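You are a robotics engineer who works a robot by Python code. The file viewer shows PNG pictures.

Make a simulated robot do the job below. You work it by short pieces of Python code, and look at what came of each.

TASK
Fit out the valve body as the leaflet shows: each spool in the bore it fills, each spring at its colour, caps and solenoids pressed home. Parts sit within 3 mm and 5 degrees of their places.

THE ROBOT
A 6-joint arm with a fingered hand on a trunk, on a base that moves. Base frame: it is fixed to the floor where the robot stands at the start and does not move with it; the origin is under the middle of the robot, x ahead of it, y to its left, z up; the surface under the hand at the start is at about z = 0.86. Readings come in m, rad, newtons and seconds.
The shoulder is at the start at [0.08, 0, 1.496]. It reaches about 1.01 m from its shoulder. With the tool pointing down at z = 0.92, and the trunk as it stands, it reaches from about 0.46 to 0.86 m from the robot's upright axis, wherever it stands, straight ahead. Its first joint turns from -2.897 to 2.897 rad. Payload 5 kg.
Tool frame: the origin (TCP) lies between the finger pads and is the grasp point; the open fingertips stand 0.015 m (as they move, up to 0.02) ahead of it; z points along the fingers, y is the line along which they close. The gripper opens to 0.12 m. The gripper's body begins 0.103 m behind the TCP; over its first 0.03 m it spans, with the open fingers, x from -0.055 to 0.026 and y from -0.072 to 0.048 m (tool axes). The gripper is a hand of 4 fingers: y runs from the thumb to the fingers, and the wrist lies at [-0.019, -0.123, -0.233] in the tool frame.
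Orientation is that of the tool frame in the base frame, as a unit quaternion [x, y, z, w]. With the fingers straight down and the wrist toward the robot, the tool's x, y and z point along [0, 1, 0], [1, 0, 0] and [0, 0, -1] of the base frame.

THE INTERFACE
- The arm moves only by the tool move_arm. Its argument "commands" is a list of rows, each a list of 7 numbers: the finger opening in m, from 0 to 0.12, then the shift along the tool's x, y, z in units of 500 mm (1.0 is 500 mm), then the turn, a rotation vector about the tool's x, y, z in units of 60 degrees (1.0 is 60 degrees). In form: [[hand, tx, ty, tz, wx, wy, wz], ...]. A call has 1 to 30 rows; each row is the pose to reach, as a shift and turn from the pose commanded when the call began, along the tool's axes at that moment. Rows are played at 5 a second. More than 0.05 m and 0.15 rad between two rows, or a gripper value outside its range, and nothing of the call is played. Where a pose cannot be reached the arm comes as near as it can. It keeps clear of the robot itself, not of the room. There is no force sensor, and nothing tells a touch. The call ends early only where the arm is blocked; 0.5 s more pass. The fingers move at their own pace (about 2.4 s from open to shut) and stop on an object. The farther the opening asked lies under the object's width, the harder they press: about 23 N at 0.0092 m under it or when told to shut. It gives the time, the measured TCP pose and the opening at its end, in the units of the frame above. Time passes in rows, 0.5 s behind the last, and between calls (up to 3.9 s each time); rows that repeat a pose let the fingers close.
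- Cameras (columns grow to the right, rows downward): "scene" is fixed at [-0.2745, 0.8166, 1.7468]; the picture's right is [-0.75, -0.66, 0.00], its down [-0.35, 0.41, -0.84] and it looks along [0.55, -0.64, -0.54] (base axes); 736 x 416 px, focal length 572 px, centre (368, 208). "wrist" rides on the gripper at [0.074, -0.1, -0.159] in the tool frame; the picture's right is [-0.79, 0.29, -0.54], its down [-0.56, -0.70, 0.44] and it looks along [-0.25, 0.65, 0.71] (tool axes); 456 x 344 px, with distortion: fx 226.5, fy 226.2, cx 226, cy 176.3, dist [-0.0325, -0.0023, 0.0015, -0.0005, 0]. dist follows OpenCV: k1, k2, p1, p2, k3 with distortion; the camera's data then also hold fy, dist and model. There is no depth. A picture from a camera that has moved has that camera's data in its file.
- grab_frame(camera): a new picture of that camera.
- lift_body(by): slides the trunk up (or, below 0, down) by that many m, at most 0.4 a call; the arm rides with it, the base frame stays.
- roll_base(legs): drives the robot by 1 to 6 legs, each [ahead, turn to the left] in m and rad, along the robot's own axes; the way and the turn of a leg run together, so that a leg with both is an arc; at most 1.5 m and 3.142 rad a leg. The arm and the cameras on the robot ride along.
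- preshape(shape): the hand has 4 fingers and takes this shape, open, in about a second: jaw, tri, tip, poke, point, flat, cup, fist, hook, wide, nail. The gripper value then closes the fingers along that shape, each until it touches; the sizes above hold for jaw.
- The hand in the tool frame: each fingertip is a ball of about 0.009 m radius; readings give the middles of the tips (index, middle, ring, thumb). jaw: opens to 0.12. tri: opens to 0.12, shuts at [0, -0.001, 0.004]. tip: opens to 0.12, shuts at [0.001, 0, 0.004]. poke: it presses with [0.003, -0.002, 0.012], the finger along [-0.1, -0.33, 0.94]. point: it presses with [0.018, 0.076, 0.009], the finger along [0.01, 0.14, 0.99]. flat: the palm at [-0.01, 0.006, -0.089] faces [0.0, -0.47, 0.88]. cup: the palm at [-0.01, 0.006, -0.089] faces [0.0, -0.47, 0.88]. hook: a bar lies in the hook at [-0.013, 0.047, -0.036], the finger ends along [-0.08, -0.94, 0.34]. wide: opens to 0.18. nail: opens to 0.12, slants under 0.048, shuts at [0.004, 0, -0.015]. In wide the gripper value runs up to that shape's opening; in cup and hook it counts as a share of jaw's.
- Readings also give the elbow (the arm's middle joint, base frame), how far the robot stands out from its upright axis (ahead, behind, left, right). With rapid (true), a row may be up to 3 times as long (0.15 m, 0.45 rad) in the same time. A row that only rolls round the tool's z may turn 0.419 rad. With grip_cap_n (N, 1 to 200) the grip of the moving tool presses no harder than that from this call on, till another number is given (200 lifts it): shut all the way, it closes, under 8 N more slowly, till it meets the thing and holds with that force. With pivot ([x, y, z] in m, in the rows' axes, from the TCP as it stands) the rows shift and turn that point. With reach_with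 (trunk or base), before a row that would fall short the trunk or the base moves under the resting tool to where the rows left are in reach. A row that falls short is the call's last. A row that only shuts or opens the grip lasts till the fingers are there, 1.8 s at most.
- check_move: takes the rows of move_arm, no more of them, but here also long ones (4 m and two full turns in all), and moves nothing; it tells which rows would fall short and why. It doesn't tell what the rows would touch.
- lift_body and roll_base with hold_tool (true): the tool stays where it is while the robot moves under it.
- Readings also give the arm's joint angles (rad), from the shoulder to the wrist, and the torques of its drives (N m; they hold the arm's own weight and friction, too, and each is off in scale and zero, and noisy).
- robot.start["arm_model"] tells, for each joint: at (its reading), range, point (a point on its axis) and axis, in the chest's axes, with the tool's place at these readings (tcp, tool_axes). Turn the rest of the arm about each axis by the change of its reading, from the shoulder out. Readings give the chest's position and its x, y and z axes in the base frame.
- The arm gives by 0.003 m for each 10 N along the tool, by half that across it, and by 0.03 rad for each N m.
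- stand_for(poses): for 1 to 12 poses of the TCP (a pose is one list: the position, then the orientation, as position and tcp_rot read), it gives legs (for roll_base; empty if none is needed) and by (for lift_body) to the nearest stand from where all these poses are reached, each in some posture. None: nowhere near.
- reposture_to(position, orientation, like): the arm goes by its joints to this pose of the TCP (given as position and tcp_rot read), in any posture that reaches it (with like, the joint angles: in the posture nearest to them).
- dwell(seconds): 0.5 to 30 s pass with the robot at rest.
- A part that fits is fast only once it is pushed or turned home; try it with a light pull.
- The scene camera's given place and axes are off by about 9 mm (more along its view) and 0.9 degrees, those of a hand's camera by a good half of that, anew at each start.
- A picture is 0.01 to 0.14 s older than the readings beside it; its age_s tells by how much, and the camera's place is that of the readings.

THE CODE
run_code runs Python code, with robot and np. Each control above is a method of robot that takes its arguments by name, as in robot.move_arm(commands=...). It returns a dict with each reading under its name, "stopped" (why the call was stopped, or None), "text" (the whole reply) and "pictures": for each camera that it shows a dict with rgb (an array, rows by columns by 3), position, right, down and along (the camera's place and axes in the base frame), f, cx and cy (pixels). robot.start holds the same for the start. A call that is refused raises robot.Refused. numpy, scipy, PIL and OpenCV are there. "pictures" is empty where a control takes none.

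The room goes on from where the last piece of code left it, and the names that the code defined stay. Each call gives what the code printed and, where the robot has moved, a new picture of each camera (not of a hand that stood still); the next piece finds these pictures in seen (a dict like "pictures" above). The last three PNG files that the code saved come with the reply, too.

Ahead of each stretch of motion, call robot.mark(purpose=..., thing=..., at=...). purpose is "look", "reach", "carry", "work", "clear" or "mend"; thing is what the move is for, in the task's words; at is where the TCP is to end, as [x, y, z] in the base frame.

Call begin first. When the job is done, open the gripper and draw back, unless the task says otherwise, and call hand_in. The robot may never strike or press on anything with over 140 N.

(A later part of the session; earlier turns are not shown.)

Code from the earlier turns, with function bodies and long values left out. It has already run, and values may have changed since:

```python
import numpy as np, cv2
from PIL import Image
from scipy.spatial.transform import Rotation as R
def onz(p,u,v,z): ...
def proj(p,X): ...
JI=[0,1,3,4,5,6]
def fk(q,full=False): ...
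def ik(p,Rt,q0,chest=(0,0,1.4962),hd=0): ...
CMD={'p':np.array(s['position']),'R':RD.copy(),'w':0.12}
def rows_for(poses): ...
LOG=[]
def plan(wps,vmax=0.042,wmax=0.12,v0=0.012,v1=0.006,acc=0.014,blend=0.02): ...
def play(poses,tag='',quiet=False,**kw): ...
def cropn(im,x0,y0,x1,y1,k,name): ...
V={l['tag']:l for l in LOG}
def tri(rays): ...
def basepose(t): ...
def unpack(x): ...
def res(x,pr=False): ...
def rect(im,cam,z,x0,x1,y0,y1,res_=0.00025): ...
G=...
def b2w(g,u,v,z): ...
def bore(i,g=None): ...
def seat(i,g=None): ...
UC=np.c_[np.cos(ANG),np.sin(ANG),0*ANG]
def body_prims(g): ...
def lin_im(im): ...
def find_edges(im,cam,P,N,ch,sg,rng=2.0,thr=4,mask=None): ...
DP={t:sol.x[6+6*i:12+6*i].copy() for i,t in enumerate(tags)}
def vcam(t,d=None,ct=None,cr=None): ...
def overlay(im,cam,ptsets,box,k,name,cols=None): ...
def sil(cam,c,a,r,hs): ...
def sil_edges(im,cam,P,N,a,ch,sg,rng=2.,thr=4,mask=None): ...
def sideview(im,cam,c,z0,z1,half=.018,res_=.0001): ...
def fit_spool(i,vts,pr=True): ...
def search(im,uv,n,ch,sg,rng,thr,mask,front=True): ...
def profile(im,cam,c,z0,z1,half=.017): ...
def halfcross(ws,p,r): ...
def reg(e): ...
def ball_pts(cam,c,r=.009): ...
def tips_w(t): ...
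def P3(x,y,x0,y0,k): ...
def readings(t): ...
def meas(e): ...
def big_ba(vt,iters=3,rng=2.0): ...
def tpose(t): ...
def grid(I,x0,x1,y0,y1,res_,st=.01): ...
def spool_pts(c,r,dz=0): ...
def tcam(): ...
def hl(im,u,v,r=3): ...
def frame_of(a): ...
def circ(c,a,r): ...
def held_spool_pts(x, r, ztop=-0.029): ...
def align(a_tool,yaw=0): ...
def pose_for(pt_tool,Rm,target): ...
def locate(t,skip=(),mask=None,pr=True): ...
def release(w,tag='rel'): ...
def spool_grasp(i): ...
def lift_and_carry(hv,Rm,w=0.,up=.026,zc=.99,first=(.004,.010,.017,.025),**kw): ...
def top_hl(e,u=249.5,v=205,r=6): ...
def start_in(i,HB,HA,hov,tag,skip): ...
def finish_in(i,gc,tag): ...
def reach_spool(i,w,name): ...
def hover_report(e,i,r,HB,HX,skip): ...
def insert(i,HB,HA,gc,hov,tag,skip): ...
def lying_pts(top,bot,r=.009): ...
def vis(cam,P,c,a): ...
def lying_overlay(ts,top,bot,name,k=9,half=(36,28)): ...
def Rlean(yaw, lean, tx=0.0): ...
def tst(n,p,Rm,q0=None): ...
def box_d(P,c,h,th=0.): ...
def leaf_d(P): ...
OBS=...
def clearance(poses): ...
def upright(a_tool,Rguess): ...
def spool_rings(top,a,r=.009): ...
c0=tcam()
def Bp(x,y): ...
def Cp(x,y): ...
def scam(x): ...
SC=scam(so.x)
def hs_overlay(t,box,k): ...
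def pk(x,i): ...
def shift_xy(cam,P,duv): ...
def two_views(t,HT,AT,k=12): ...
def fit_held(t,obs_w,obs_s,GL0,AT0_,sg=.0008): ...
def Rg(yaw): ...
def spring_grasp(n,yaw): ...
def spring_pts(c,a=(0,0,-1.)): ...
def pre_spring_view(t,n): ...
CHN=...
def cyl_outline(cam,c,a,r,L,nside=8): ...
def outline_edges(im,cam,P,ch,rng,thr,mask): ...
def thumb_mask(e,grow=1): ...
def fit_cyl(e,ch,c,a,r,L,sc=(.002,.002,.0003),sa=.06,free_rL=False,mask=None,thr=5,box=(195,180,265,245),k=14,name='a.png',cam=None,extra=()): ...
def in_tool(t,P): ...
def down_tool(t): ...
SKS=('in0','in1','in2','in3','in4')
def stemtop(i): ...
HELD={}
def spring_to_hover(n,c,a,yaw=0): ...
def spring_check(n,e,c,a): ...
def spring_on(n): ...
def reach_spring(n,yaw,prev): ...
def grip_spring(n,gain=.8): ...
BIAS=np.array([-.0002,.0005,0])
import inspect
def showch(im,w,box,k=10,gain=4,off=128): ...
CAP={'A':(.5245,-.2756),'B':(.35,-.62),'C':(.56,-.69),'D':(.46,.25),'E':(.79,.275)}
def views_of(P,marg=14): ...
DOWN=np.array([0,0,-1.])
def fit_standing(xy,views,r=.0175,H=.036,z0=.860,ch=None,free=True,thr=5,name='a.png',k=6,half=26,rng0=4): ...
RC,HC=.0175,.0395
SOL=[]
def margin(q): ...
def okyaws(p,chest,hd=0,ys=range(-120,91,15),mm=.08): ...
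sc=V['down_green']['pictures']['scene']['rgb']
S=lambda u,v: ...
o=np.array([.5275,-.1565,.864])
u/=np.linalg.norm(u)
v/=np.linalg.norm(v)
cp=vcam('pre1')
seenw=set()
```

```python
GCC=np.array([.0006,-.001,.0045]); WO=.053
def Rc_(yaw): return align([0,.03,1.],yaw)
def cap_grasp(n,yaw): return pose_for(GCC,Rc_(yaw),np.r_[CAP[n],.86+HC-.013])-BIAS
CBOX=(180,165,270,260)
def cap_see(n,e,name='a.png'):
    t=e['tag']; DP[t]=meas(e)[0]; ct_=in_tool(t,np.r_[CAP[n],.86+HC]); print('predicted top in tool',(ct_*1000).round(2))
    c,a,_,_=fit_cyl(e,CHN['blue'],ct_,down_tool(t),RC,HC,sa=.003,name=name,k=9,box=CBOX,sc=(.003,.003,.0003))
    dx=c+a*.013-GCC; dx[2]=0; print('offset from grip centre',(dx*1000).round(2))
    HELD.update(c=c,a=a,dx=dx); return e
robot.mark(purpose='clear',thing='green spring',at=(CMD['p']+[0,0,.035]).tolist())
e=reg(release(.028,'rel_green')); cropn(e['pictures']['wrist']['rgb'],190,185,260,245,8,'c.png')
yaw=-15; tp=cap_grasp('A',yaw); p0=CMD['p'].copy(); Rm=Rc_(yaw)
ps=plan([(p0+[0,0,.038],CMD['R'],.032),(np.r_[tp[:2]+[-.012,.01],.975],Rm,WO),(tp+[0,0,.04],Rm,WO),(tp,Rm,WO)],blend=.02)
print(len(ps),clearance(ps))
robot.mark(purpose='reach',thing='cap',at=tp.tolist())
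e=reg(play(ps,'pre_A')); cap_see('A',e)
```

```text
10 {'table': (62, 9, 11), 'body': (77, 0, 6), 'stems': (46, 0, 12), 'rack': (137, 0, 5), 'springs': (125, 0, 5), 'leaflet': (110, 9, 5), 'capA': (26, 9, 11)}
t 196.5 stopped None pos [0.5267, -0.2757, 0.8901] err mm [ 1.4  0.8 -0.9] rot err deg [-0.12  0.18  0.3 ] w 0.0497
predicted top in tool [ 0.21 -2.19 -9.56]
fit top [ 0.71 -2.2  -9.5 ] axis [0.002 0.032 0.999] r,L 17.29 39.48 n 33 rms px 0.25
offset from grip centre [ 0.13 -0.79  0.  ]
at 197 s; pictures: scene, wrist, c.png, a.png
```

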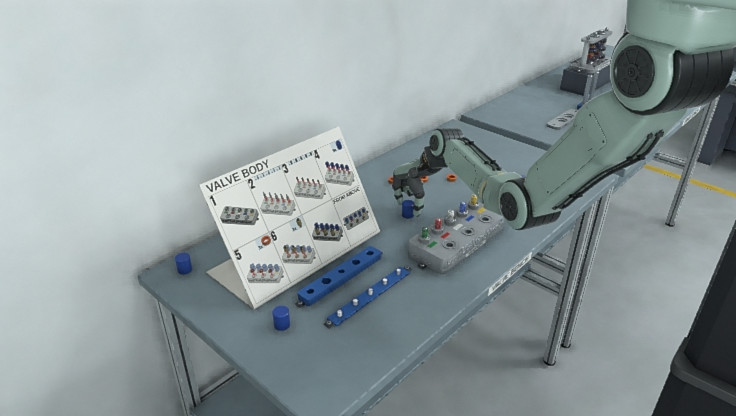

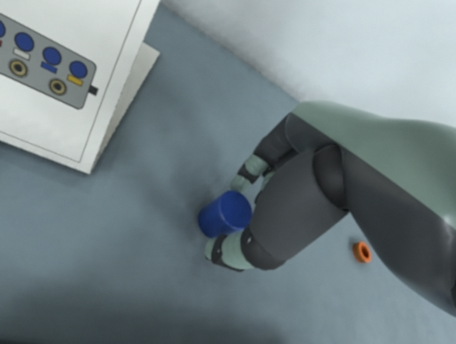

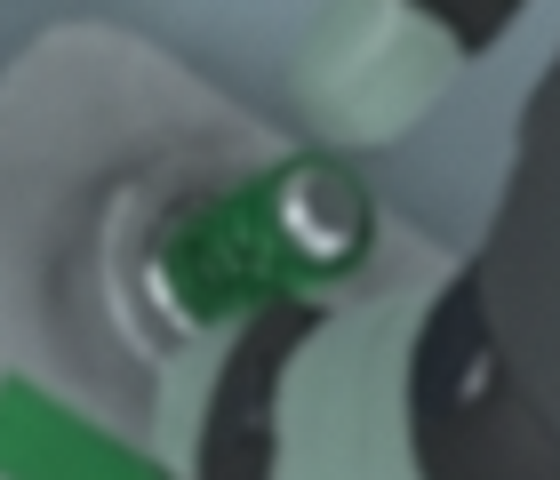

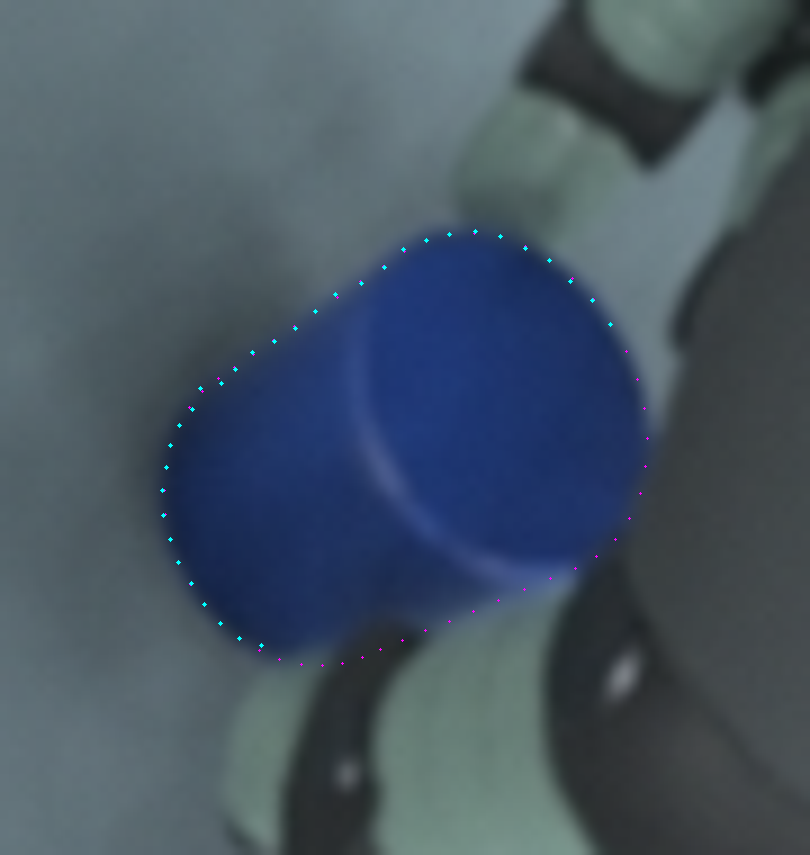

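```python
def cap_mask(e):
    u,v=proj(c0,np.array(e['fingertips'][3]))[0]; m=np.zeros((344,456),np.uint8)
    poly=np.array([(u-12,v+3),(u-11,v-6),(u-4,v-11),(u+3,v-14),(u+12,v-16),(u+24,v-17),(249,218),(252,200),(456,200),(456,344),(u,300),(u-10,v+14)])
    cv2.fillPoly(m,[np.round(poly).astype(np.int32)],1); return cv2.dilate(m,np.ones((3,3),np.uint8))
def grip_cap(n,N=15):
    e=reg(play([(CMD['p'],CMD['R'],0.)],'grip_'+n,grip_cap_n=N)); ft=np.array(e['fingertips'])[[0,3]]; print(ft.tolist())
    t=e['tag']; DP[t]=meas(e)[0]; dz=(DP[t][2]-DP['pre_'+n][2])
    c=HELD['c'].copy(); c[1]=ft.mean(0)[1]-.0004; c[2]+=dz*.5
    c,a,_,_=fit_cyl(e,CHN['blue'],c,HELD['a'],RC,HC,sc=(.002,.001,.0005),sa=.03,name='c.png',k=8,box=CBOX,mask=cap_mask(e))
    HELD.update(c=c,a=a); return .028<e['width']<.037 and abs(a[0])<.1 and abs(a[1]-.03)<.1
print(grip_cap('A'))
```

```text
t 198.2 stopped None pos [0.5266, -0.2756, 0.89] err mm [ 1.3  0.9 -1. ] rot err deg [-0.14  0.02  0.37] w 0.0284
[[0.0002, 0.0233, 0.0053], [0.0002, -0.0261, 0.0046]]
fit top [ 0.88 -1.1  -9.71] axis [0.002 0.018 1.   ] r,L 17.53 39.52 n 33 rms px 0.24
True
at 198 s; pictures: scene, wrist, c.png
```

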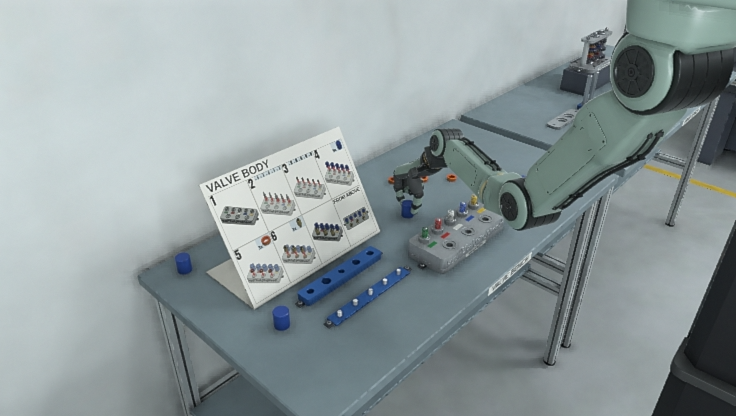

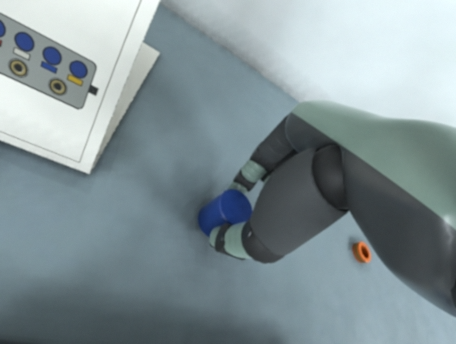

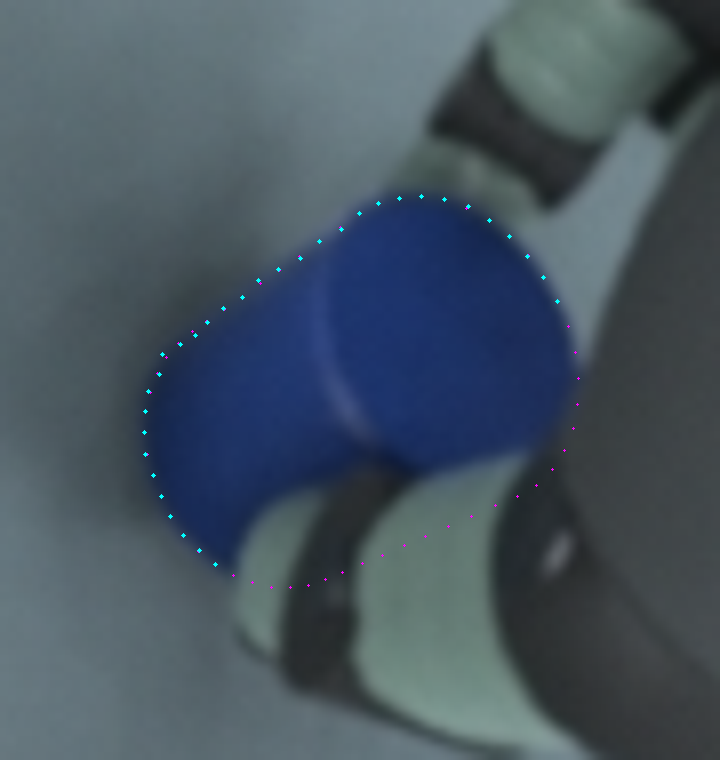

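```python
CAPPED=[]
def boss(i): return np.r_[bore(i)[:2],G['zb']]
def cap_hover_pose(i,yaw,dz=.0035):
    c,a=HELD['c'],HELD['a']; Rm=align(a,yaw); return pose_for(c+a*HC,Rm,boss(i)+[0,0,dz])-BIAS,Rm
def cap_skip(i): return SKS+tuple('out%d'%j for j in set([i,i+1]+CAPPED))
def cap_check(i,e,name='a.png'):
    t=e['tag']; print(e['fingertips'][0],e['fingertips'][3]); c,a=HELD['c'],HELD['a']
    p_,R_=locate(t,skip=cap_skip(i))
    ex=[(P-p_)@R_ for P in(boss(i)+UC*G['rb'],boss(i)*[1,1,0]+[0,0,G['zt']]+UC*RC)]
    c2,a2,_,_=fit_cyl(e,CHN['blue'],c,a,RC,HC,sc=(.002,.002,.0004),sa=.03,box=CBOX,k=9,extra=ex,mask=cap_mask(e),name=name)
    d=p_+R_@(c2+a2*HC)-boss(i); print('bottom - boss top',(d*1000).round(2),'tilt',(R_@a2).round(3),'torques',e['joint torques'])
    return c2,a2,d
def cap_to_hover(n,i,yaw,via=(),zc=.995,first=(.006,.018)):
    hv,Rm=cap_hover_pose(i,yaw); p0,Rs=CMD['p'].copy(),CMD['R'].copy()
    poses=[(p0+[0,0,dz],Rs,0.) for dz in first]; CMD['p']=poses[-1][0].copy()
    wps=list(via)
    if not wps:
        d=hv-p0; d[2]=0; d/=np.linalg.norm(d); wps=[(np.r_[p0[:2]+d[:2]*.03,zc],Rs,0.)]
    poses+=plan(wps+[(np.r_[hv[:2],zc+.005],Rm,0.),(hv,Rm,0.)],blend=.02,v0=.016,acc=.009,v1=.004); CMD['p']=p0
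    robot.mark(purpose='carry',thing='cap onto its bore',at=(hv-[0,0,.0145]).tolist())
    e=reg(play(poses,'hov_'+n)); c2,a2,d=cap_check(i,e); HELD.update(c=c2,a=a2,yaw=yaw,i=i); return e
e=cap_to_hover('A',2,-10)
```

```text
t 201.0 stopped None pos [0.3779, -0.262, 0.9532] err mm [0.5 0.6 2.3] rot err deg [-0.2   0.19  0.35] w 0.0281
[0.0002, 0.0233, 0.0053] [0.0004, -0.0248, 0.0046]
located hov_A dp [0.49 0.92 1.19] rot [-0.13  0.1   0.21] vs reading [ 0.92 -0.01  0.06] [ 0.02 -0.02 -0.06] 315 0.22
fit top [ 1.18 -0.98 -9.72] axis [0.007 0.015 1.   ] r,L 17.49 39.51 n 33 rms px 0.21
bottom - boss top [0.72 0.84 4.68] tilt [-0.004  0.003 -1.   ] torques [-1.23, 16.2, -0.13, 10.53, 0.92, 1.17, -0.4]
at 201 s; pictures: scene, wrist, a.png
```

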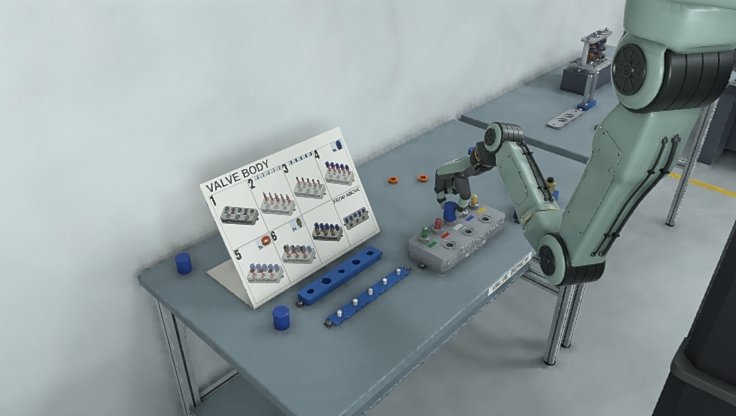

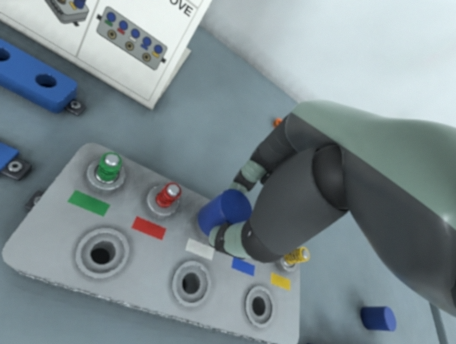

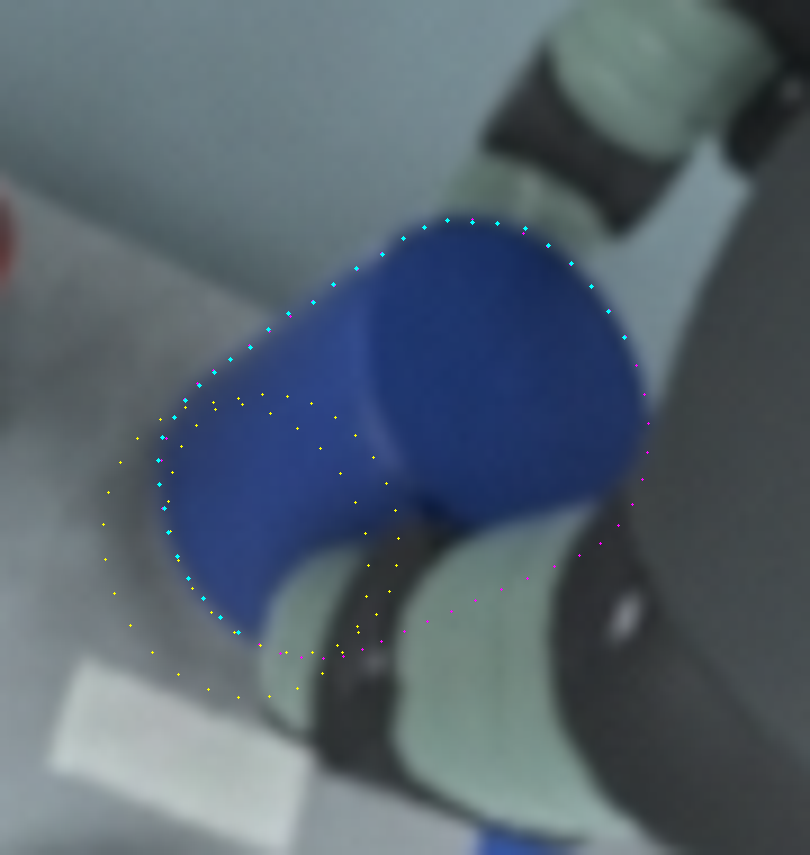

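```python
def cap_down(n,dzs,tag,**kw):
    i=HELD['i']; c,a=HELD['c'],HELD['a']; Rm=align(a,HELD['yaw']); off=DP['hov_'+n][:3]*[1,1,0]; t0=pose_for(c+a*HC,Rm,boss(i))-off
    e=reg(play([(t0+[0,0,dz],Rm,0.) for dz in dzs],tag+'_'+n,**kw))
    c2,a2,d=cap_check(i,e); print('slip',((c2-c)*1000).round(2)); return e,d
e,d=cap_down('A',(.002,.0003,-.0015,-.004,-.007,-.0095,-.011),'on')
```

```text
t 202.8 stopped None pos [0.3775, -0.2639, 0.9353] err mm [ 0.9 -0.5 -1.1] rot err deg [-0.16 -0.07  0.18] w 0.0281
[0.0002, 0.0233, 0.0053] [0.0004, -0.0248, 0.0046]
located on_A dp [ 0.8   0.23 -0.41] rot [-0.12 -0.06  0.17] vs reading [0.58 0.46 0.38] [-0.03  0.02 -0.04] 302 0.24
fit top [ 1.37 -0.91 -9.72] axis [0.005 0.018 1.   ] r,L 17.51 39.5 n 33 rms px 0.21
bottom - boss top [  0.55  -0.69 -11.41] tilt [ 0.004 -0.005 -1.   ] torques [-1.67, 16.23, -0.13, 10.82, 0.75, 1.11, -0.39]
slip [ 0.19  0.07 -0.  ]
at 203 s; pictures: scene, wrist, a.png
```

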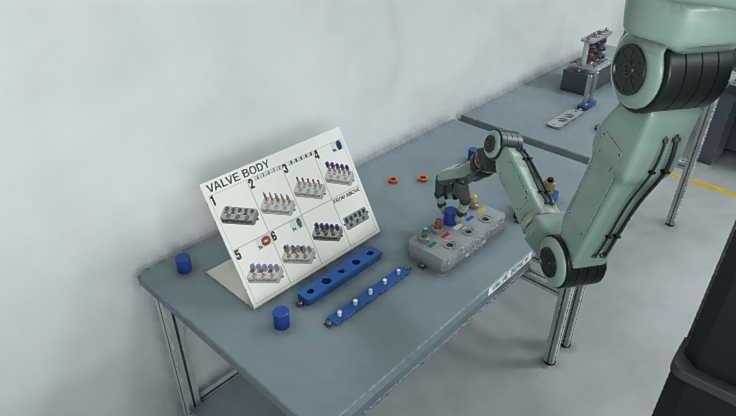

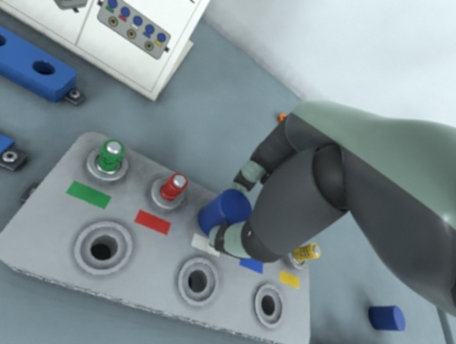

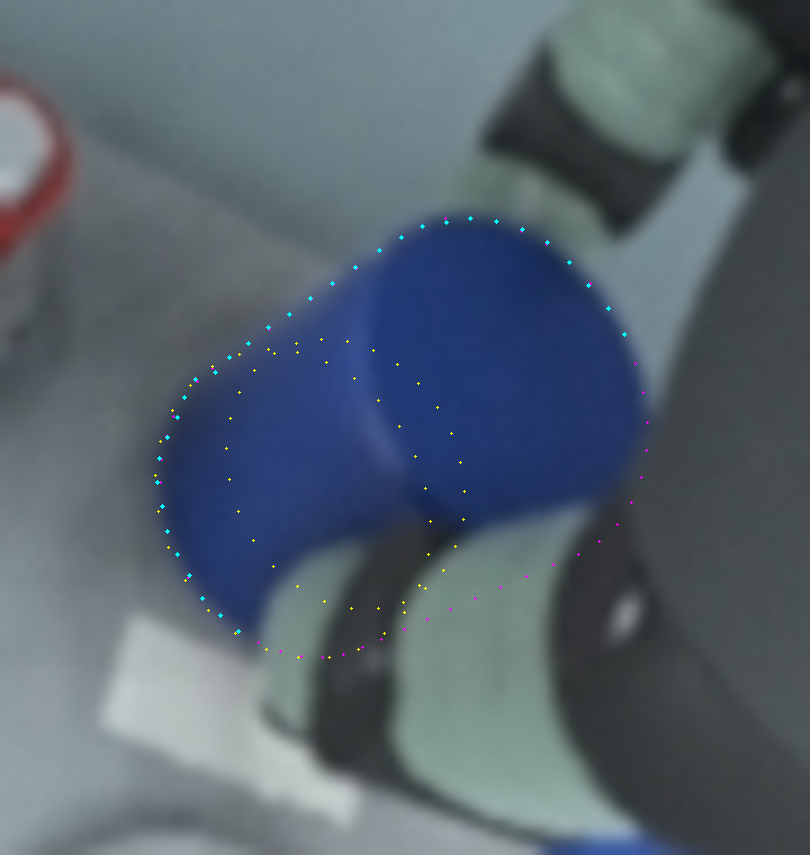

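```python
def force(e,e0):
    """force on the tool from the change of drive torques (J2..J6), base axes"""
    q=np.array(e['joint angles']); J=[]
    for j in JI:
        dq=q.copy(); dq[j]+=1e-5; J.append((fk(dq)[0]-fk(q)[0])/1e-5)
    J=np.array(J); dt=(np.array(e['joint torques'])-e0['joint torques'])[JI]
    return -np.linalg.lstsq(J,dt,rcond=None)[0]
robot.mark(purpose='work',thing='press the cap home',at=(CMD['p']-[0,0,.001]).tolist())
e,d=cap_down('A',(-.013,-.015,-.017),'press'); print('force',force(e,V['on_A']).round(1))
```

```text
t 203.4 stopped None pos [0.3778, -0.2628, 0.9356] err mm [1.2 0.6 5.2] rot err deg [-0.26 -0.3   0.19] w 0.0281
[0.0002, 0.0233, 0.0053] [0.0004, -0.0248, 0.0046]
located press_A dp [1.08 0.27 4.87] rot [-0.28 -0.29  0.15] vs reading [ 0.33  0.14 -0.3 ] [-0.01  0.03  0.02] 302 0.23
fit top [ 1.08 -0.55 -9.79] axis [0.005 0.009 1.   ] r,L 17.59 39.52 n 33 rms px 0.18
bottom - boss top [  0.9   -1.02 -12.06] tilt [-0.001 -0.006 -1.   ] torques [-1.17, 13.26, -0.12, 7.37, 0.61, 0.83, -0.45]
slip [-0.1   0.43 -0.08]
force [-2.2  1.8  8.7]
at 203 s; pictures: scene, wrist, a.png
```

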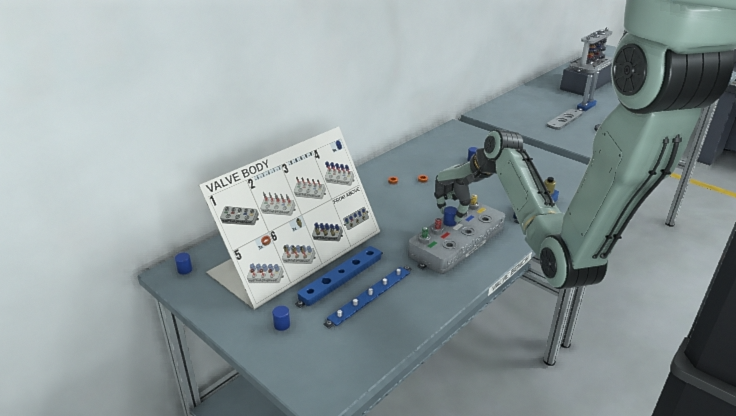

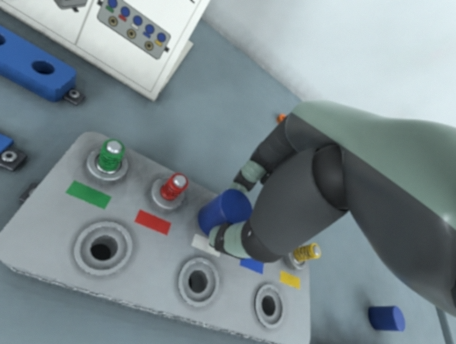

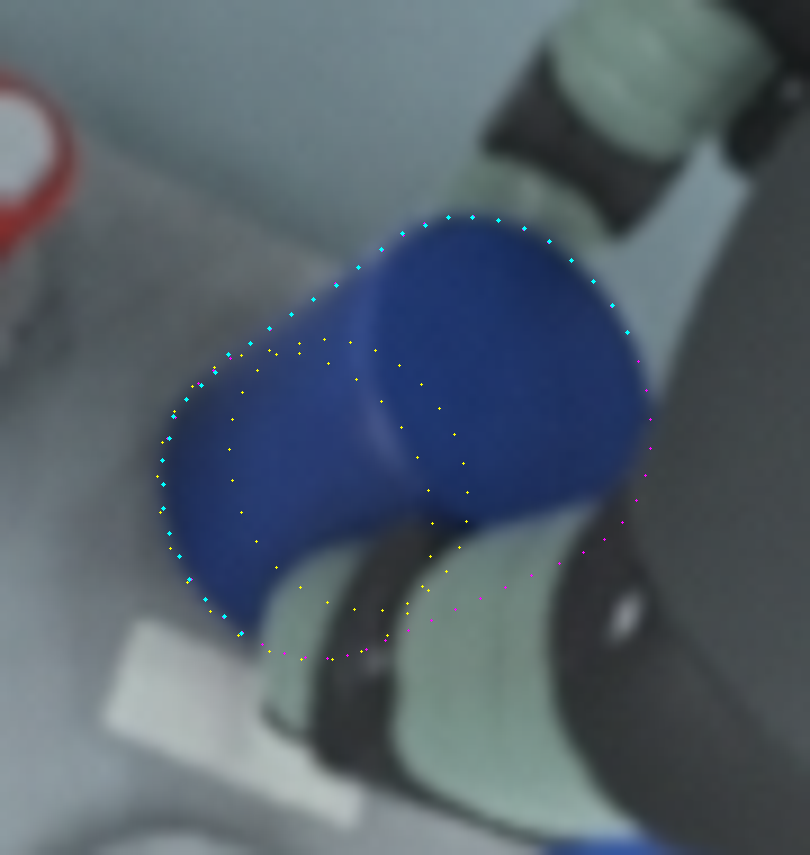

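```python
e,d=cap_down('A',(-.0195,-.0215),'press2'); print('force',force(e,V['on_A']).round(1))
e,d=cap_down('A',(-.017,-.0125,-.009),'pull'); print('force',force(e,V['on_A']).round(1))
```

```text
t 204.0 stopped None pos [0.3782, -0.2623, 0.9342] err mm [1.6 1.1 8.3] rot err deg [-0.27 -0.46  0.35] w 0.0282
[0.0002, 0.0233, 0.0053] [0.0004, -0.0259, 0.0037]
located press2_A dp [1.26 0.12 8.43] rot [-0.37 -0.39  0.16] vs reading [0.15 0.01 0.33] [-0.06  0.05 -0.1 ] 309 0.26
fit top [ 1.   -0.17 -9.82] axis [0.003 0.007 1.   ] r,L 17.61 39.53 n 32 rms px 0.22
bottom - boss top [  1.38  -1.42 -12.98] tilt [-0.002 -0.009 -1.   ] torques [-1.33, 9.46, -0.1, 4.21, -0.05, 0.31, -0.62]
slip [-0.18  0.81 -0.11]
force [-2.9  2.  16.4]
t 204.9 stopped None pos [0.3778, -0.2629, 0.9361] err mm [ 1.2  0.5 -2.3] rot err deg [-0.23  0.02  0.19] w 0.0274
[0.0002, 0.0233, 0.0053] [0.0004, -0.0259, 0.0037]
located pull_A dp [ 0.84  0.53 -1.62] rot [-0.13  0.05  0.21] vs reading [ 0.54 -0.25  1.17] [-0.01  0.04  0.01] 305 0.25
fit top [ 1.47 -1.31 -9.68] axis [0.001 0.019 1.   ] r,L 17.47 39.5 n 33 rms px 0.26
bottom - boss top [  0.14  -0.4  -10.65] tilt [ 0.002 -0.009 -1.   ] torques [-1.24, 18.27, -0.11, 12.73, 1.2, 1.74, -0.31]
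slip [ 0.29 -0.33  0.03]
force [ 0.6  0.3 -4.4]
at 205 s; pictures: scene, wrist, a.png
```

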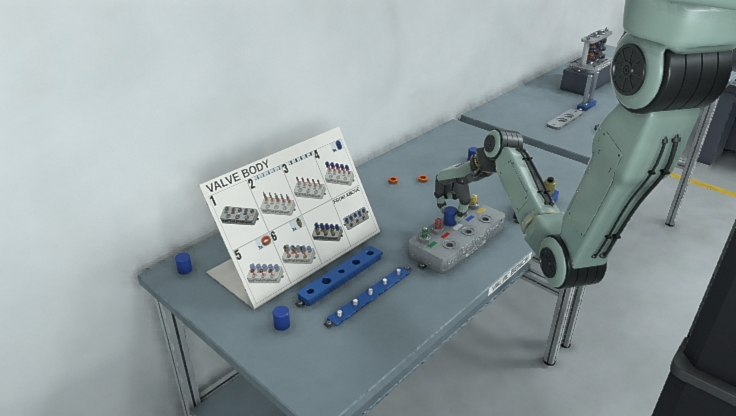

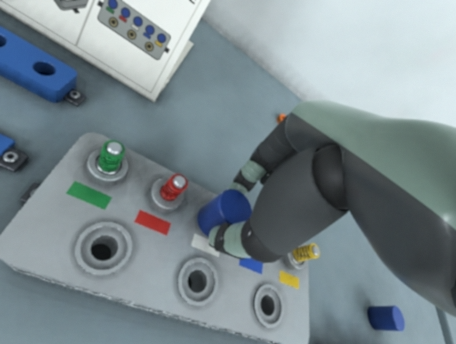

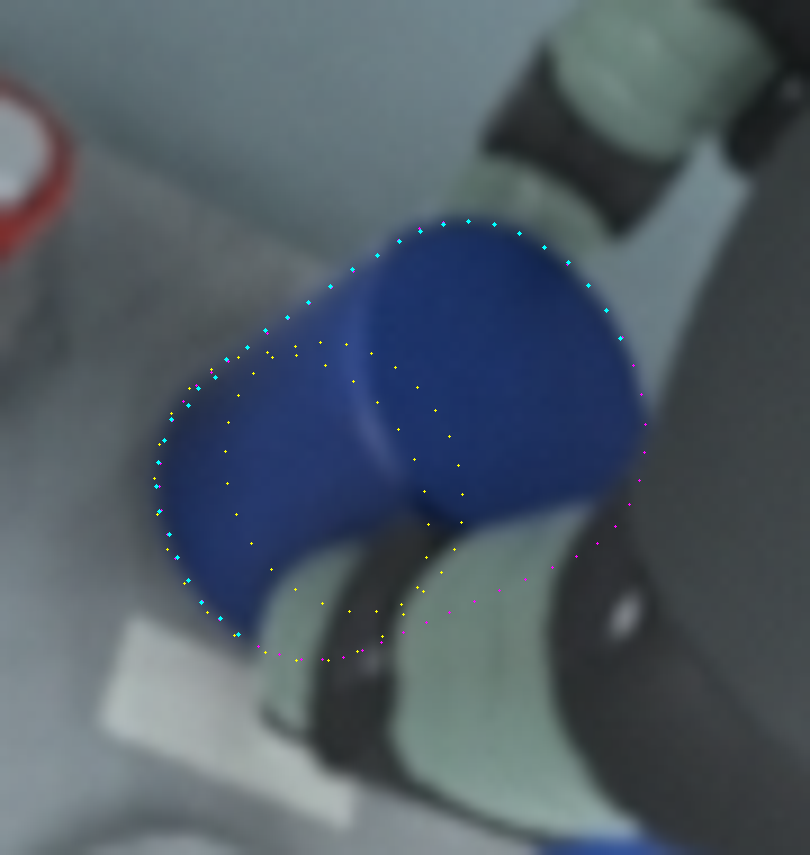

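```python
CAPPED.append(2)
def leave_cap(prev):
    robot.mark(purpose='clear',thing='cap',at=(CMD['p']+[0,0,.035]).tolist())
    e=reg(release(.05,'rel_'+prev)); t=e['tag']; i=HELD['i']; p_,R_=locate(t,skip=cap_skip(i))
    top=R_.T@(boss(i)*[1,1,0]+[0,0,G['zt']+HC]-p_)
    c,a,_,_=fit_cyl(e,CHN['blue'],top,R_.T@DOWN,RC,HC,sc=(.0004,.0004,.003),sa=.03,box=CBOX,k=6,mask=cap_mask(e),name='c.png')
    print('released cap: off its place (mm)',((R_@(c-top))*1000).round(2),'axis',(R_@a).round(3))
def reach_cap(n,yaw,via):
    tp=cap_grasp(n,yaw); p0=CMD['p'].copy(); Rm=Rc_(yaw)
    ps=plan([(np.r_[p0[:2],.978],CMD['R'],.05)]+[(np.array(v),Rm,WO) for v in via]+[(tp+[0,0,.045],Rm,WO),(tp,Rm,WO)],blend=.02)
    print(len(ps),clearance(ps))
    robot.mark(purpose='reach',thing='cap',at=tp.tolist())
    e=reg(play(ps,'pre_'+n)); return cap_see(n,e)
leave_cap('A')
e=reach_cap('D',10,[(.452,.215,.975)])
```

```text
located rel_A dp [1.02 0.26 0.62] rot [-0.18 -0.16  0.2 ] vs reading [ 0.35  0.34 -0.15] [ 0.   -0.02 -0.04] 302 0.23
fit top [ 1.74 -1.52 -7.31] axis [-0.002  0.021  1.   ] r,L 17.47 39.5 n 39 rms px 0.29
released cap: off its place (mm) [ 0.03 -0.    0.2 ] axis [ 0.007 -0.014 -1.   ]
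18 {'table': (62, 17, 11), 'body': (75, 0, 11), 'stems': (37, 0, 11), 'rack': (59, 17, 6), 'springs': (96, 17, 2), 'leaflet': (57, 17, 6), 'capA': (129, 0, 7)}
t 210.6 stopped None pos [0.4632, 0.2546, 0.8897] err mm [-0.7  1.9 -1.3] rot err deg [ 0.01 -0.25  0.23] w 0.0529
predicted top in tool [-0.77 -0.52 -9.86]
fit top [-1.19 -0.35 -9.87] axis [-0.     0.027  1.   ] r,L 17.56 39.49 n 36 rms px 0.22
offset from grip centre [-1.8  1.   0. ]
at 211 s; pictures: scene, wrist, c.png, a.png
```

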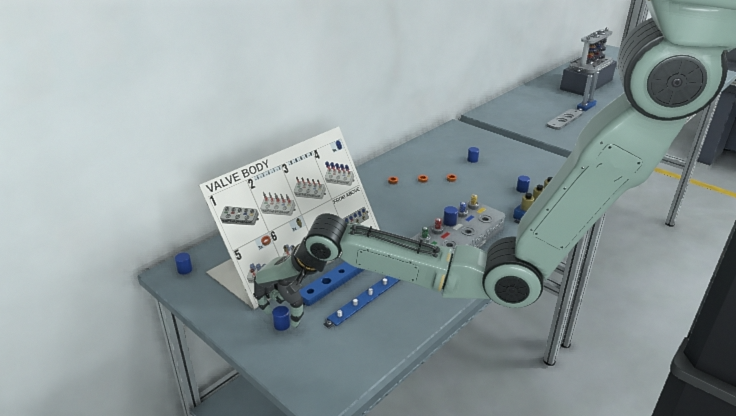

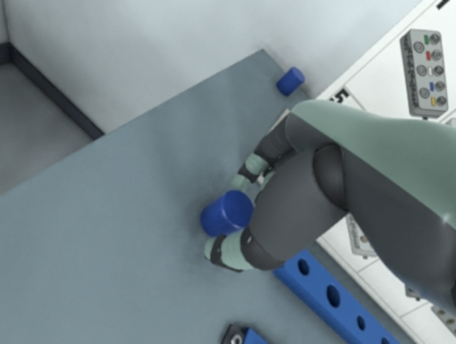

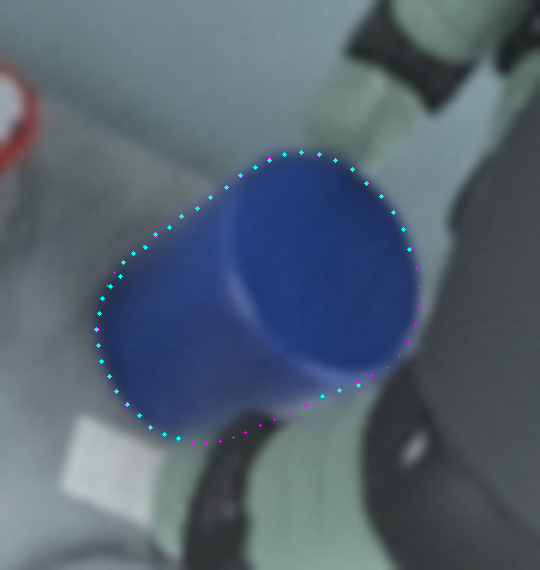

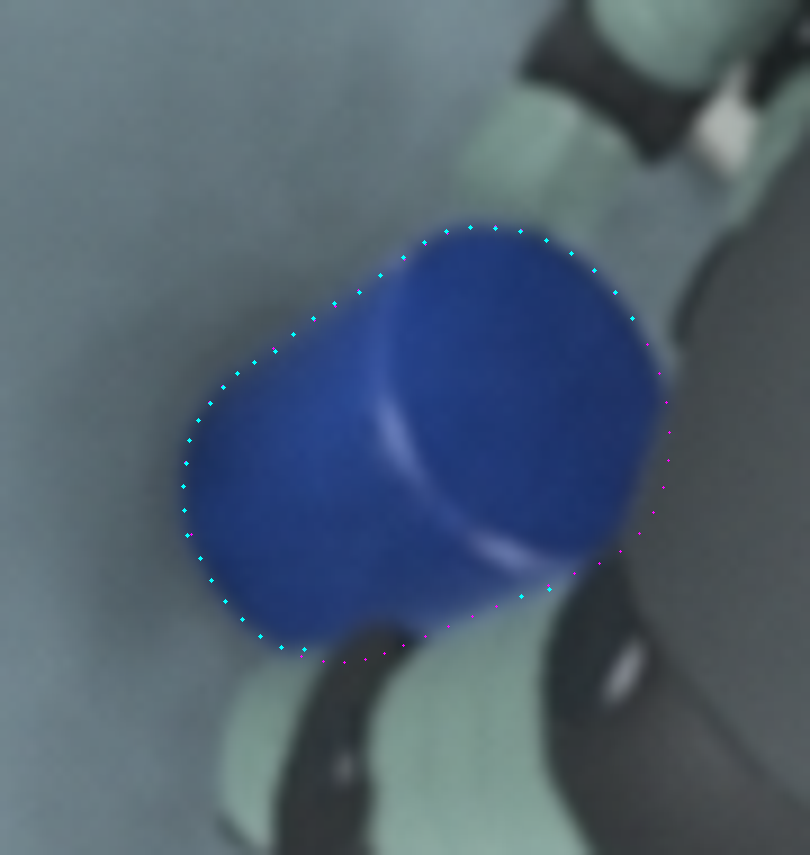

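```python
def grip_cap(n,N=15):
    dx=HELD['dx']*[.7,.5,0]; Rm=CMD['R']; t2=CMD['p'].copy(); rows=[]
    if abs(HELD['dx'][0])>.0012 or abs(HELD['dx'][1])>.002: t2=t2+Rm@dx; rows=[(t2,Rm,.046)]
    e=reg(play(rows+[(t2,Rm,0.)],'grip_'+n,grip_cap_n=N)); ft=np.array(e['fingertips'])[[0,3]]; print(ft.tolist())
    t=e['tag']; DP[t]=meas(e)[0]; z0=(in_tool(t,np.r_[CAP[n],.86+HC])[2]+HELD['c'][2])/2
    c=HELD['c']-(dx if rows else 0); c[1]=ft.mean(0)[1]; c[2]=z0
    c,a,_,_=fit_cyl(e,CHN['blue'],c,HELD['a'],RC,HC,sc=(.002,.001,.0005),sa=.03,name='c.png',k=6,box=CBOX,mask=cap_mask(e))
    HELD.update(c=c,a=a); return .025<e['width']<.037 and abs(a[0])<.1 and abs(a[1]-.03)<.1
if grip_cap('D'): e=cap_to_hover('D',0,0)
```

```text
t 212.7 stopped None pos [0.4641, 0.2528, 0.891] err mm [-0.5  1.3  0. ] rot err deg [ 0.01 -0.25  0.23] w 0.0326
[[0.0011, 0.0249, 0.0037], [0.0002, -0.0239, 0.003]]
fit top [ 0.47  0.74 -9.58] axis [-0.012  0.013  1.   ] r,L 17.61 39.52 n 33 rms px 0.17
t 216.8 stopped None pos [0.3809, -0.1546, 0.9505] err mm [ 0.8 -0.1 -0.5] rot err deg [-0.03  0.25  0.33] w 0.0326
[0.0002, 0.0254, 0.0052] [0.0002, -0.0239, 0.003]
located hov_D dp [ 0.39 -0.04 -0.08] rot [-0.11  0.17  0.34] vs reading [ 0.52 -0.    0.31] [-0.05 -0.03  0.06] 237 0.25
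fit top [ 0.66  1.26 -9.6 ] axis [-0.013  0.007  1.   ] r,L 17.51 39.51 n 33 rms px 0.15
bottom - boss top [ 0.79 -0.44  3.44] tilt [-0.008 -0.003 -1.   ] torques [-1.41, 14.19, -0.05, 10.93, 0.93, 1.21, -0.36]
at 217 s; pictures: scene, wrist, c.png, a.png
```

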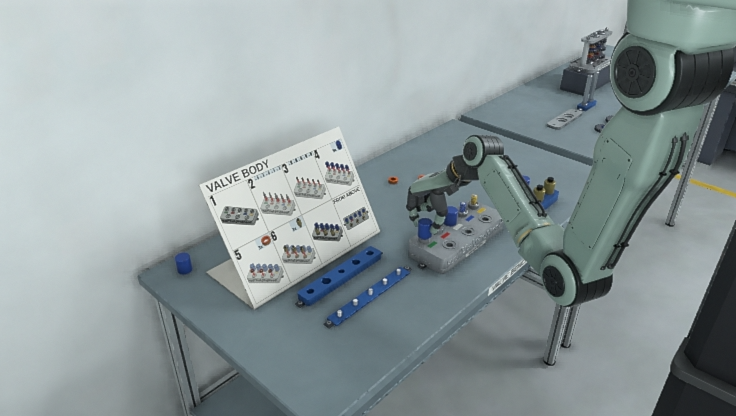

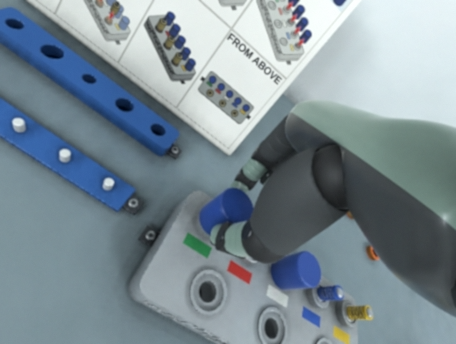

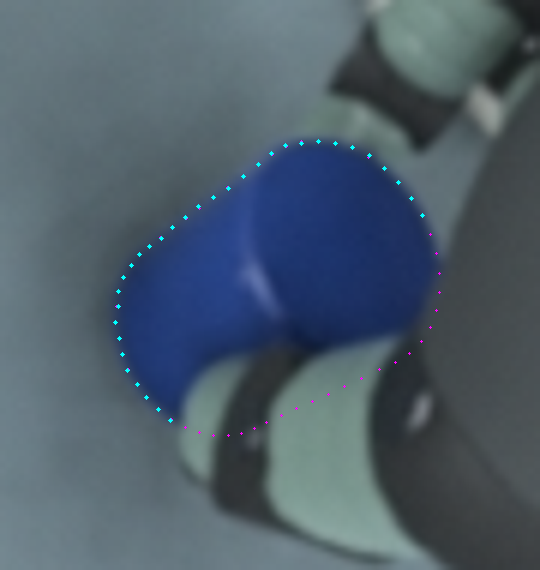

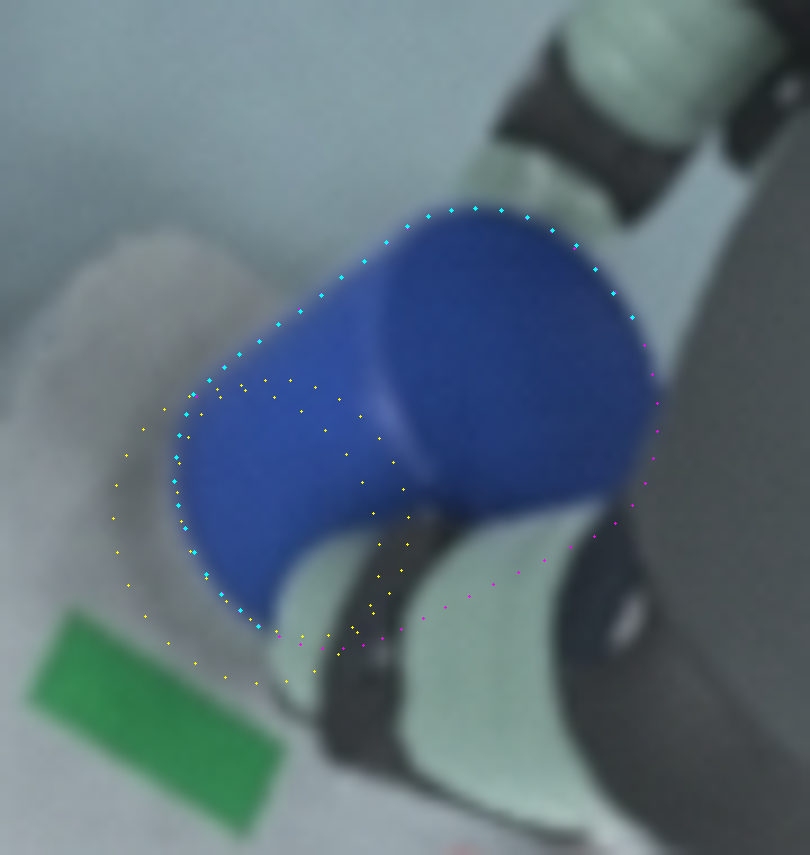

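```python
def cap_home(n):
    e0,d=cap_down(n,(.0018,0.,-.002,-.005,-.008),'on')
    if d[2]>-.0062 or np.abs(d[:2]).max()>.002: print('not on'); return False
    robot.mark(purpose='work',thing='press the cap home',at=(CMD['p']-[0,0,.003]).tolist())
    e,d=cap_down(n,(-.0115,-.015,-.0185,-.0215),'press'); f1=force(e,e0); print('press force',f1.round(1))
    e,d=cap_down(n,(-.017,-.0125,-.0085),'pull'); f2=force(e,e0); print('pull force',f2.round(1))
    return f1[2]>12 and f2[2]<-2.5
print(cap_home('D'))
```

```text
t 218.1 stopped None pos [0.3795, -0.1551, 0.9402] err mm [ 0.4 -0.9  0.7] rot err deg [0.23 0.08 0.32] w 0.0326
[0.0002, 0.0254, 0.0052] [0.0002, -0.0239, 0.003]
located on_D dp [ 0.72 -0.41  0.64] rot [0.19 0.01 0.39] vs reading [-0.07 -0.42  0.48] [-0.06  0.01  0.01] 227 0.22
fit top [ 0.66  1.27 -9.64] axis [-0.007  0.006  1.   ] r,L 17.52 39.52 n 33 rms px 0.19
bottom - boss top [ 0.28 -0.04 -7.33] tilt [-0.001  0.009 -1.   ] torques [-1.31, 14.05, 0.16, 10.92, 1.0, 1.16, -0.38]
slip [-0.    0.01 -0.03]
t 219.1 stopped None pos [0.3798, -0.1536, 0.9341] err mm [0.7 0.6 8.1] rot err deg [ 0.07 -0.41  0.32] w 0.0335
[0.001, 0.0254, 0.0042] [0.0002, -0.0239, 0.003]
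located press_D dp [ 1.22 -0.58  8.16] rot [ 0.02 -0.41  0.33] vs reading [ 0.43 -0.63  0.2 ] [-0.04 -0.02 -0.04] 220 0.25
fit top [ 0.06  2.2  -9.76] axis [-0.009 -0.002  1.   ] r,L 17.66 39.55 n 31 rms px 0.17
bottom - boss top [  1.64  -0.95 -13.19] tilt [-0.002  0.004 -1.   ] torques [-1.36, 8.36, -0.09, 4.6, 0.06, 0.16, -0.63]
slip [-0.6   0.94 -0.15]
press force [-3.3  0.9 15.6]
t 220.0 stopped None pos [0.3812, -0.1542, 0.9365] err mm [ 2.1 -0.  -2.5] rot err deg [-0.01 -0.    0.49] w 0.0329
[0.001, 0.0254, 0.0042] [0.0002, -0.0239, 0.003]
located pull_D dp [ 1.04 -0.28 -2.41] rot [0.1  0.07 0.37] vs reading [-0.21 -0.55  0.1 ] [ 0.01 -0.   -0.09] 216 0.21
fit top [ 1.05  0.98 -9.59] axis [-0.021  0.006  1.   ] r,L 17.51 39.5 n 33 rms px 0.2
bottom - boss top [  0.28  -0.11 -10.92] tilt [-0.002 -0.006 -1.   ] torques [-2.05, 14.77, -0.01, 12.02, 1.34, 0.88, -0.22]
slip [ 0.39 -0.28  0.01]
pull force [ 1.1 -1.7 -3.3]
True
at 220 s; pictures: scene, wrist, a.png
```

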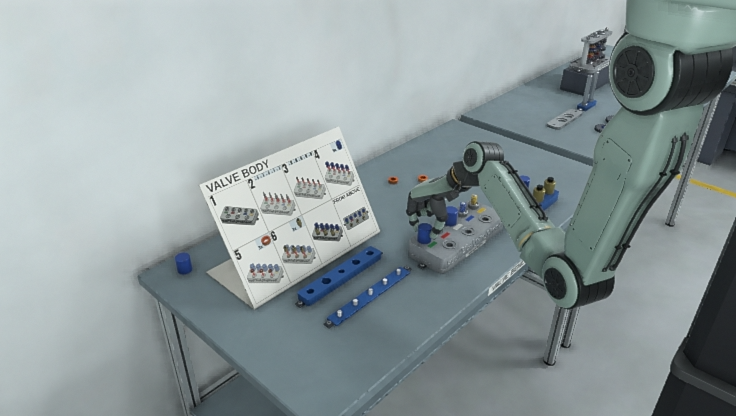

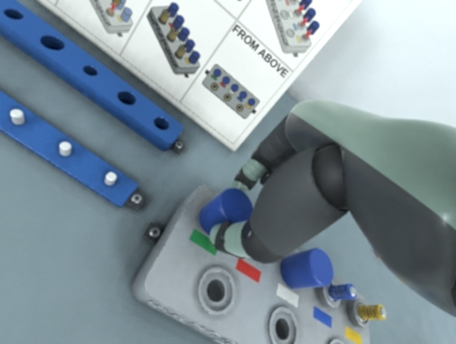

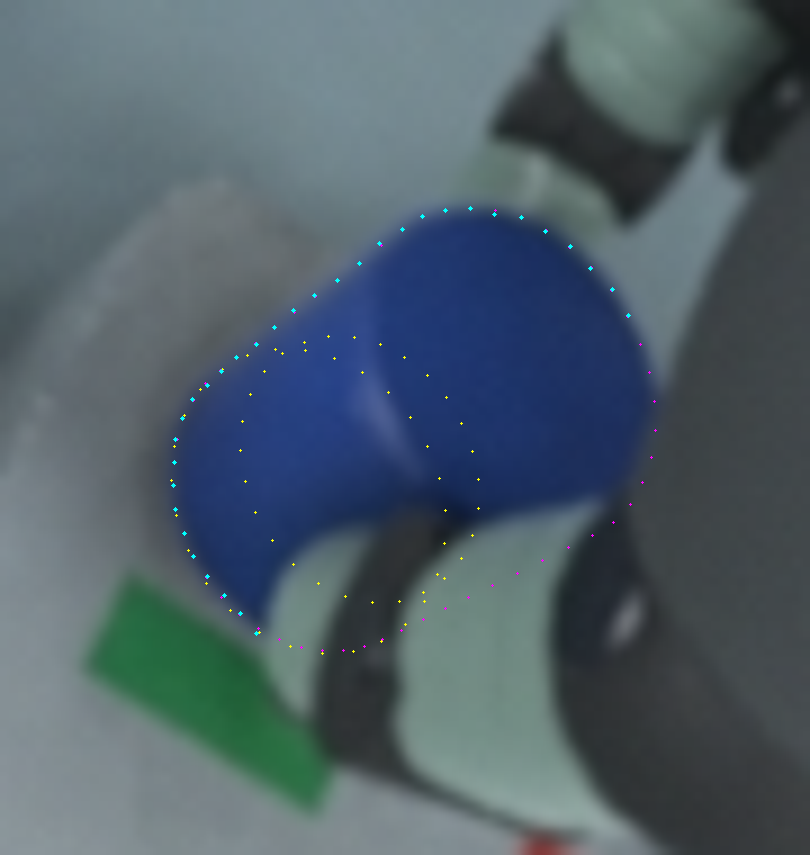

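```python
CAPPED.append(0)
def cyl_d(P,xy,r,top): return np.hypot(np.clip(np.hypot(P[...,0]-xy[0],P[...,1]-xy[1])-r,0,None),np.clip(P[...,2]-top,0,None))
OBS.pop('capA',None); OBS.pop('springs',None)
OBS['stems']=lambda P:np.min([cyl_d(P,bore(i),.0175,.947) for i in range(5)],0)
OBS['sol']=lambda P:np.min([cyl_d(P,s_,.016,.936) for s_ in SOL],0)
OBS['wall']=lambda P:(.852+(P[...,1]-.28)*.055)-P[...,0]
def armclear(poses,chest,q0,hd=0):
    out={}; q=np.array(q0); worst=(9,0); errs=[]
    for k,(p,Rm,_) in enumerate(poses):
        q,err=ik(p,Rm,q,chest,hd); errs.append(err); pts=fk(q,True)[2]@R.from_euler('z',hd).as_matrix().T+chest
        if margin(q)<worst[0]: worst=(round(margin(q),2),k)
        for nm,a,b,r in(('upper',pts[1],pts[3],.075),('fore',pts[3],pts[5],.055)):
            P=a+np.linspace(0,1,12)[:,None]*(b-a)
            for n in('leaflet','sol','stems','wall'):
                d=int((OBS[n](P).min()-r)*1000); out[n]=min(out.get(n,(9999,)),(d,k,nm))
            d=int((box_d(P,[.52,-.29,.83],[.33,.66,.03],-.04).min()-r)*1000); out['table']=min(out.get('table',(9999,)),(d,k,nm))
    return out,'joint margin',worst,'ik err',round(max(errs),5),q.round(2)
qn=np.array(V['pull_D']['joint angles']); CHN_=np.array(V['pull_D']['chest position'])
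yaw=-60; tp=cap_grasp('B',yaw); p0=CMD['p'].copy(); Rm=Rc_(yaw)
ps=plan([(np.r_[p0[:2],.978],CMD['R'],.05),(np.array([.36,-.585,.975]),Rm,WO),(tp+[0,0,.045],Rm,WO),(tp,Rm,WO)],blend=.02)
print(clearance(ps)); print(armclear(ps,CHN_,qn)); r=robot.check_move(commands=rows_for(ps)); print(r['text'][:400])
```

```text
{'table': (62, 16, 11), 'body': (75, 0, 11), 'stems': (35, 0, 11), 'rack': (136, 0, 5), 'leaflet': (154, 0, 7), 'sol': (37, 16, 8), 'wall': (403, 4, 5)}
({'leaflet': (337, 0, 'fore'), 'sol': (136, 16, 'fore'), 'stems': (193, 16, 'fore'), 'wall': (470, 12, 'fore'), 'table': (212, 16, 'fore')}, 'joint margin', (np.float64(0.53), 16), 'ik err', np.float64(0.0), array([ 0.97,  0.79,  0.  ,  0.57, -0.07, -0.74,  0.12]))
every row is in reach
fingertips at the last pose, as now bent (base frame): [[0.363, -0.64, 0.887], [0.34, -0.624, 0.961], [0.32, -0.633, 0.969], [0.338, -0.598, 0.889]]
at 220 s; pictures: scene, wrist
```

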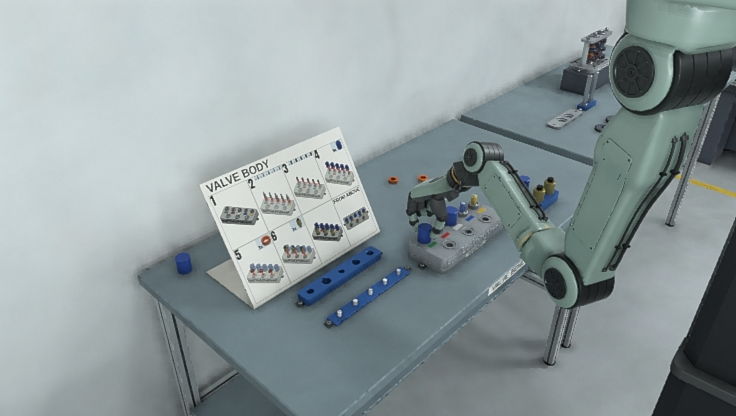

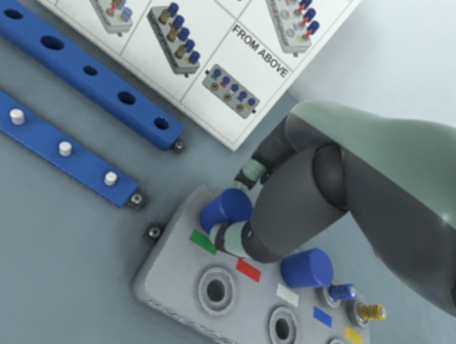

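```python
leave_cap('D')
e=reach_cap('B',-60,[(.355,-.59,.98)])
```

```text
located rel_D dp [ 0.55  0.15 -0.34] rot [ 0.06 -0.01  0.33] vs reading [ 0.04 -0.26  0.76] [-0.02 -0.02 -0.09] 211 0.24
fit top [ 0.5   1.16 -7.33] axis [-0.024  0.025  0.999] r,L 17.52 39.48 n 36 rms px 0.15
released cap: off its place (mm) [ 0.04  0.06 -0.13] axis [ 0.018 -0.01  -1.   ]
17 {'table': (62, 16, 11), 'body': (75, 0, 11), 'stems': (35, 0, 11), 'rack': (136, 0, 5), 'leaflet': (154, 0, 7), 'sol': (37, 16, 8), 'wall': (404, 3, 5)}
t 225.3 stopped None pos [0.3506, -0.6214, 0.8917] err mm [ 2.8 -1.8  0.7] rot err deg [0.05 0.03 0.02] w 0.0534
predicted top in tool [ 0.01 -4.61 -8.54]
fit top [ 1.62 -6.55 -8.44] axis [-0.001  0.031  1.   ] r,L 17.29 39.43 n 30 rms px 0.34
offset from grip centre [ 1.   -5.15  0.  ]
at 225 s; pictures: scene, wrist, c.png, a.png
```

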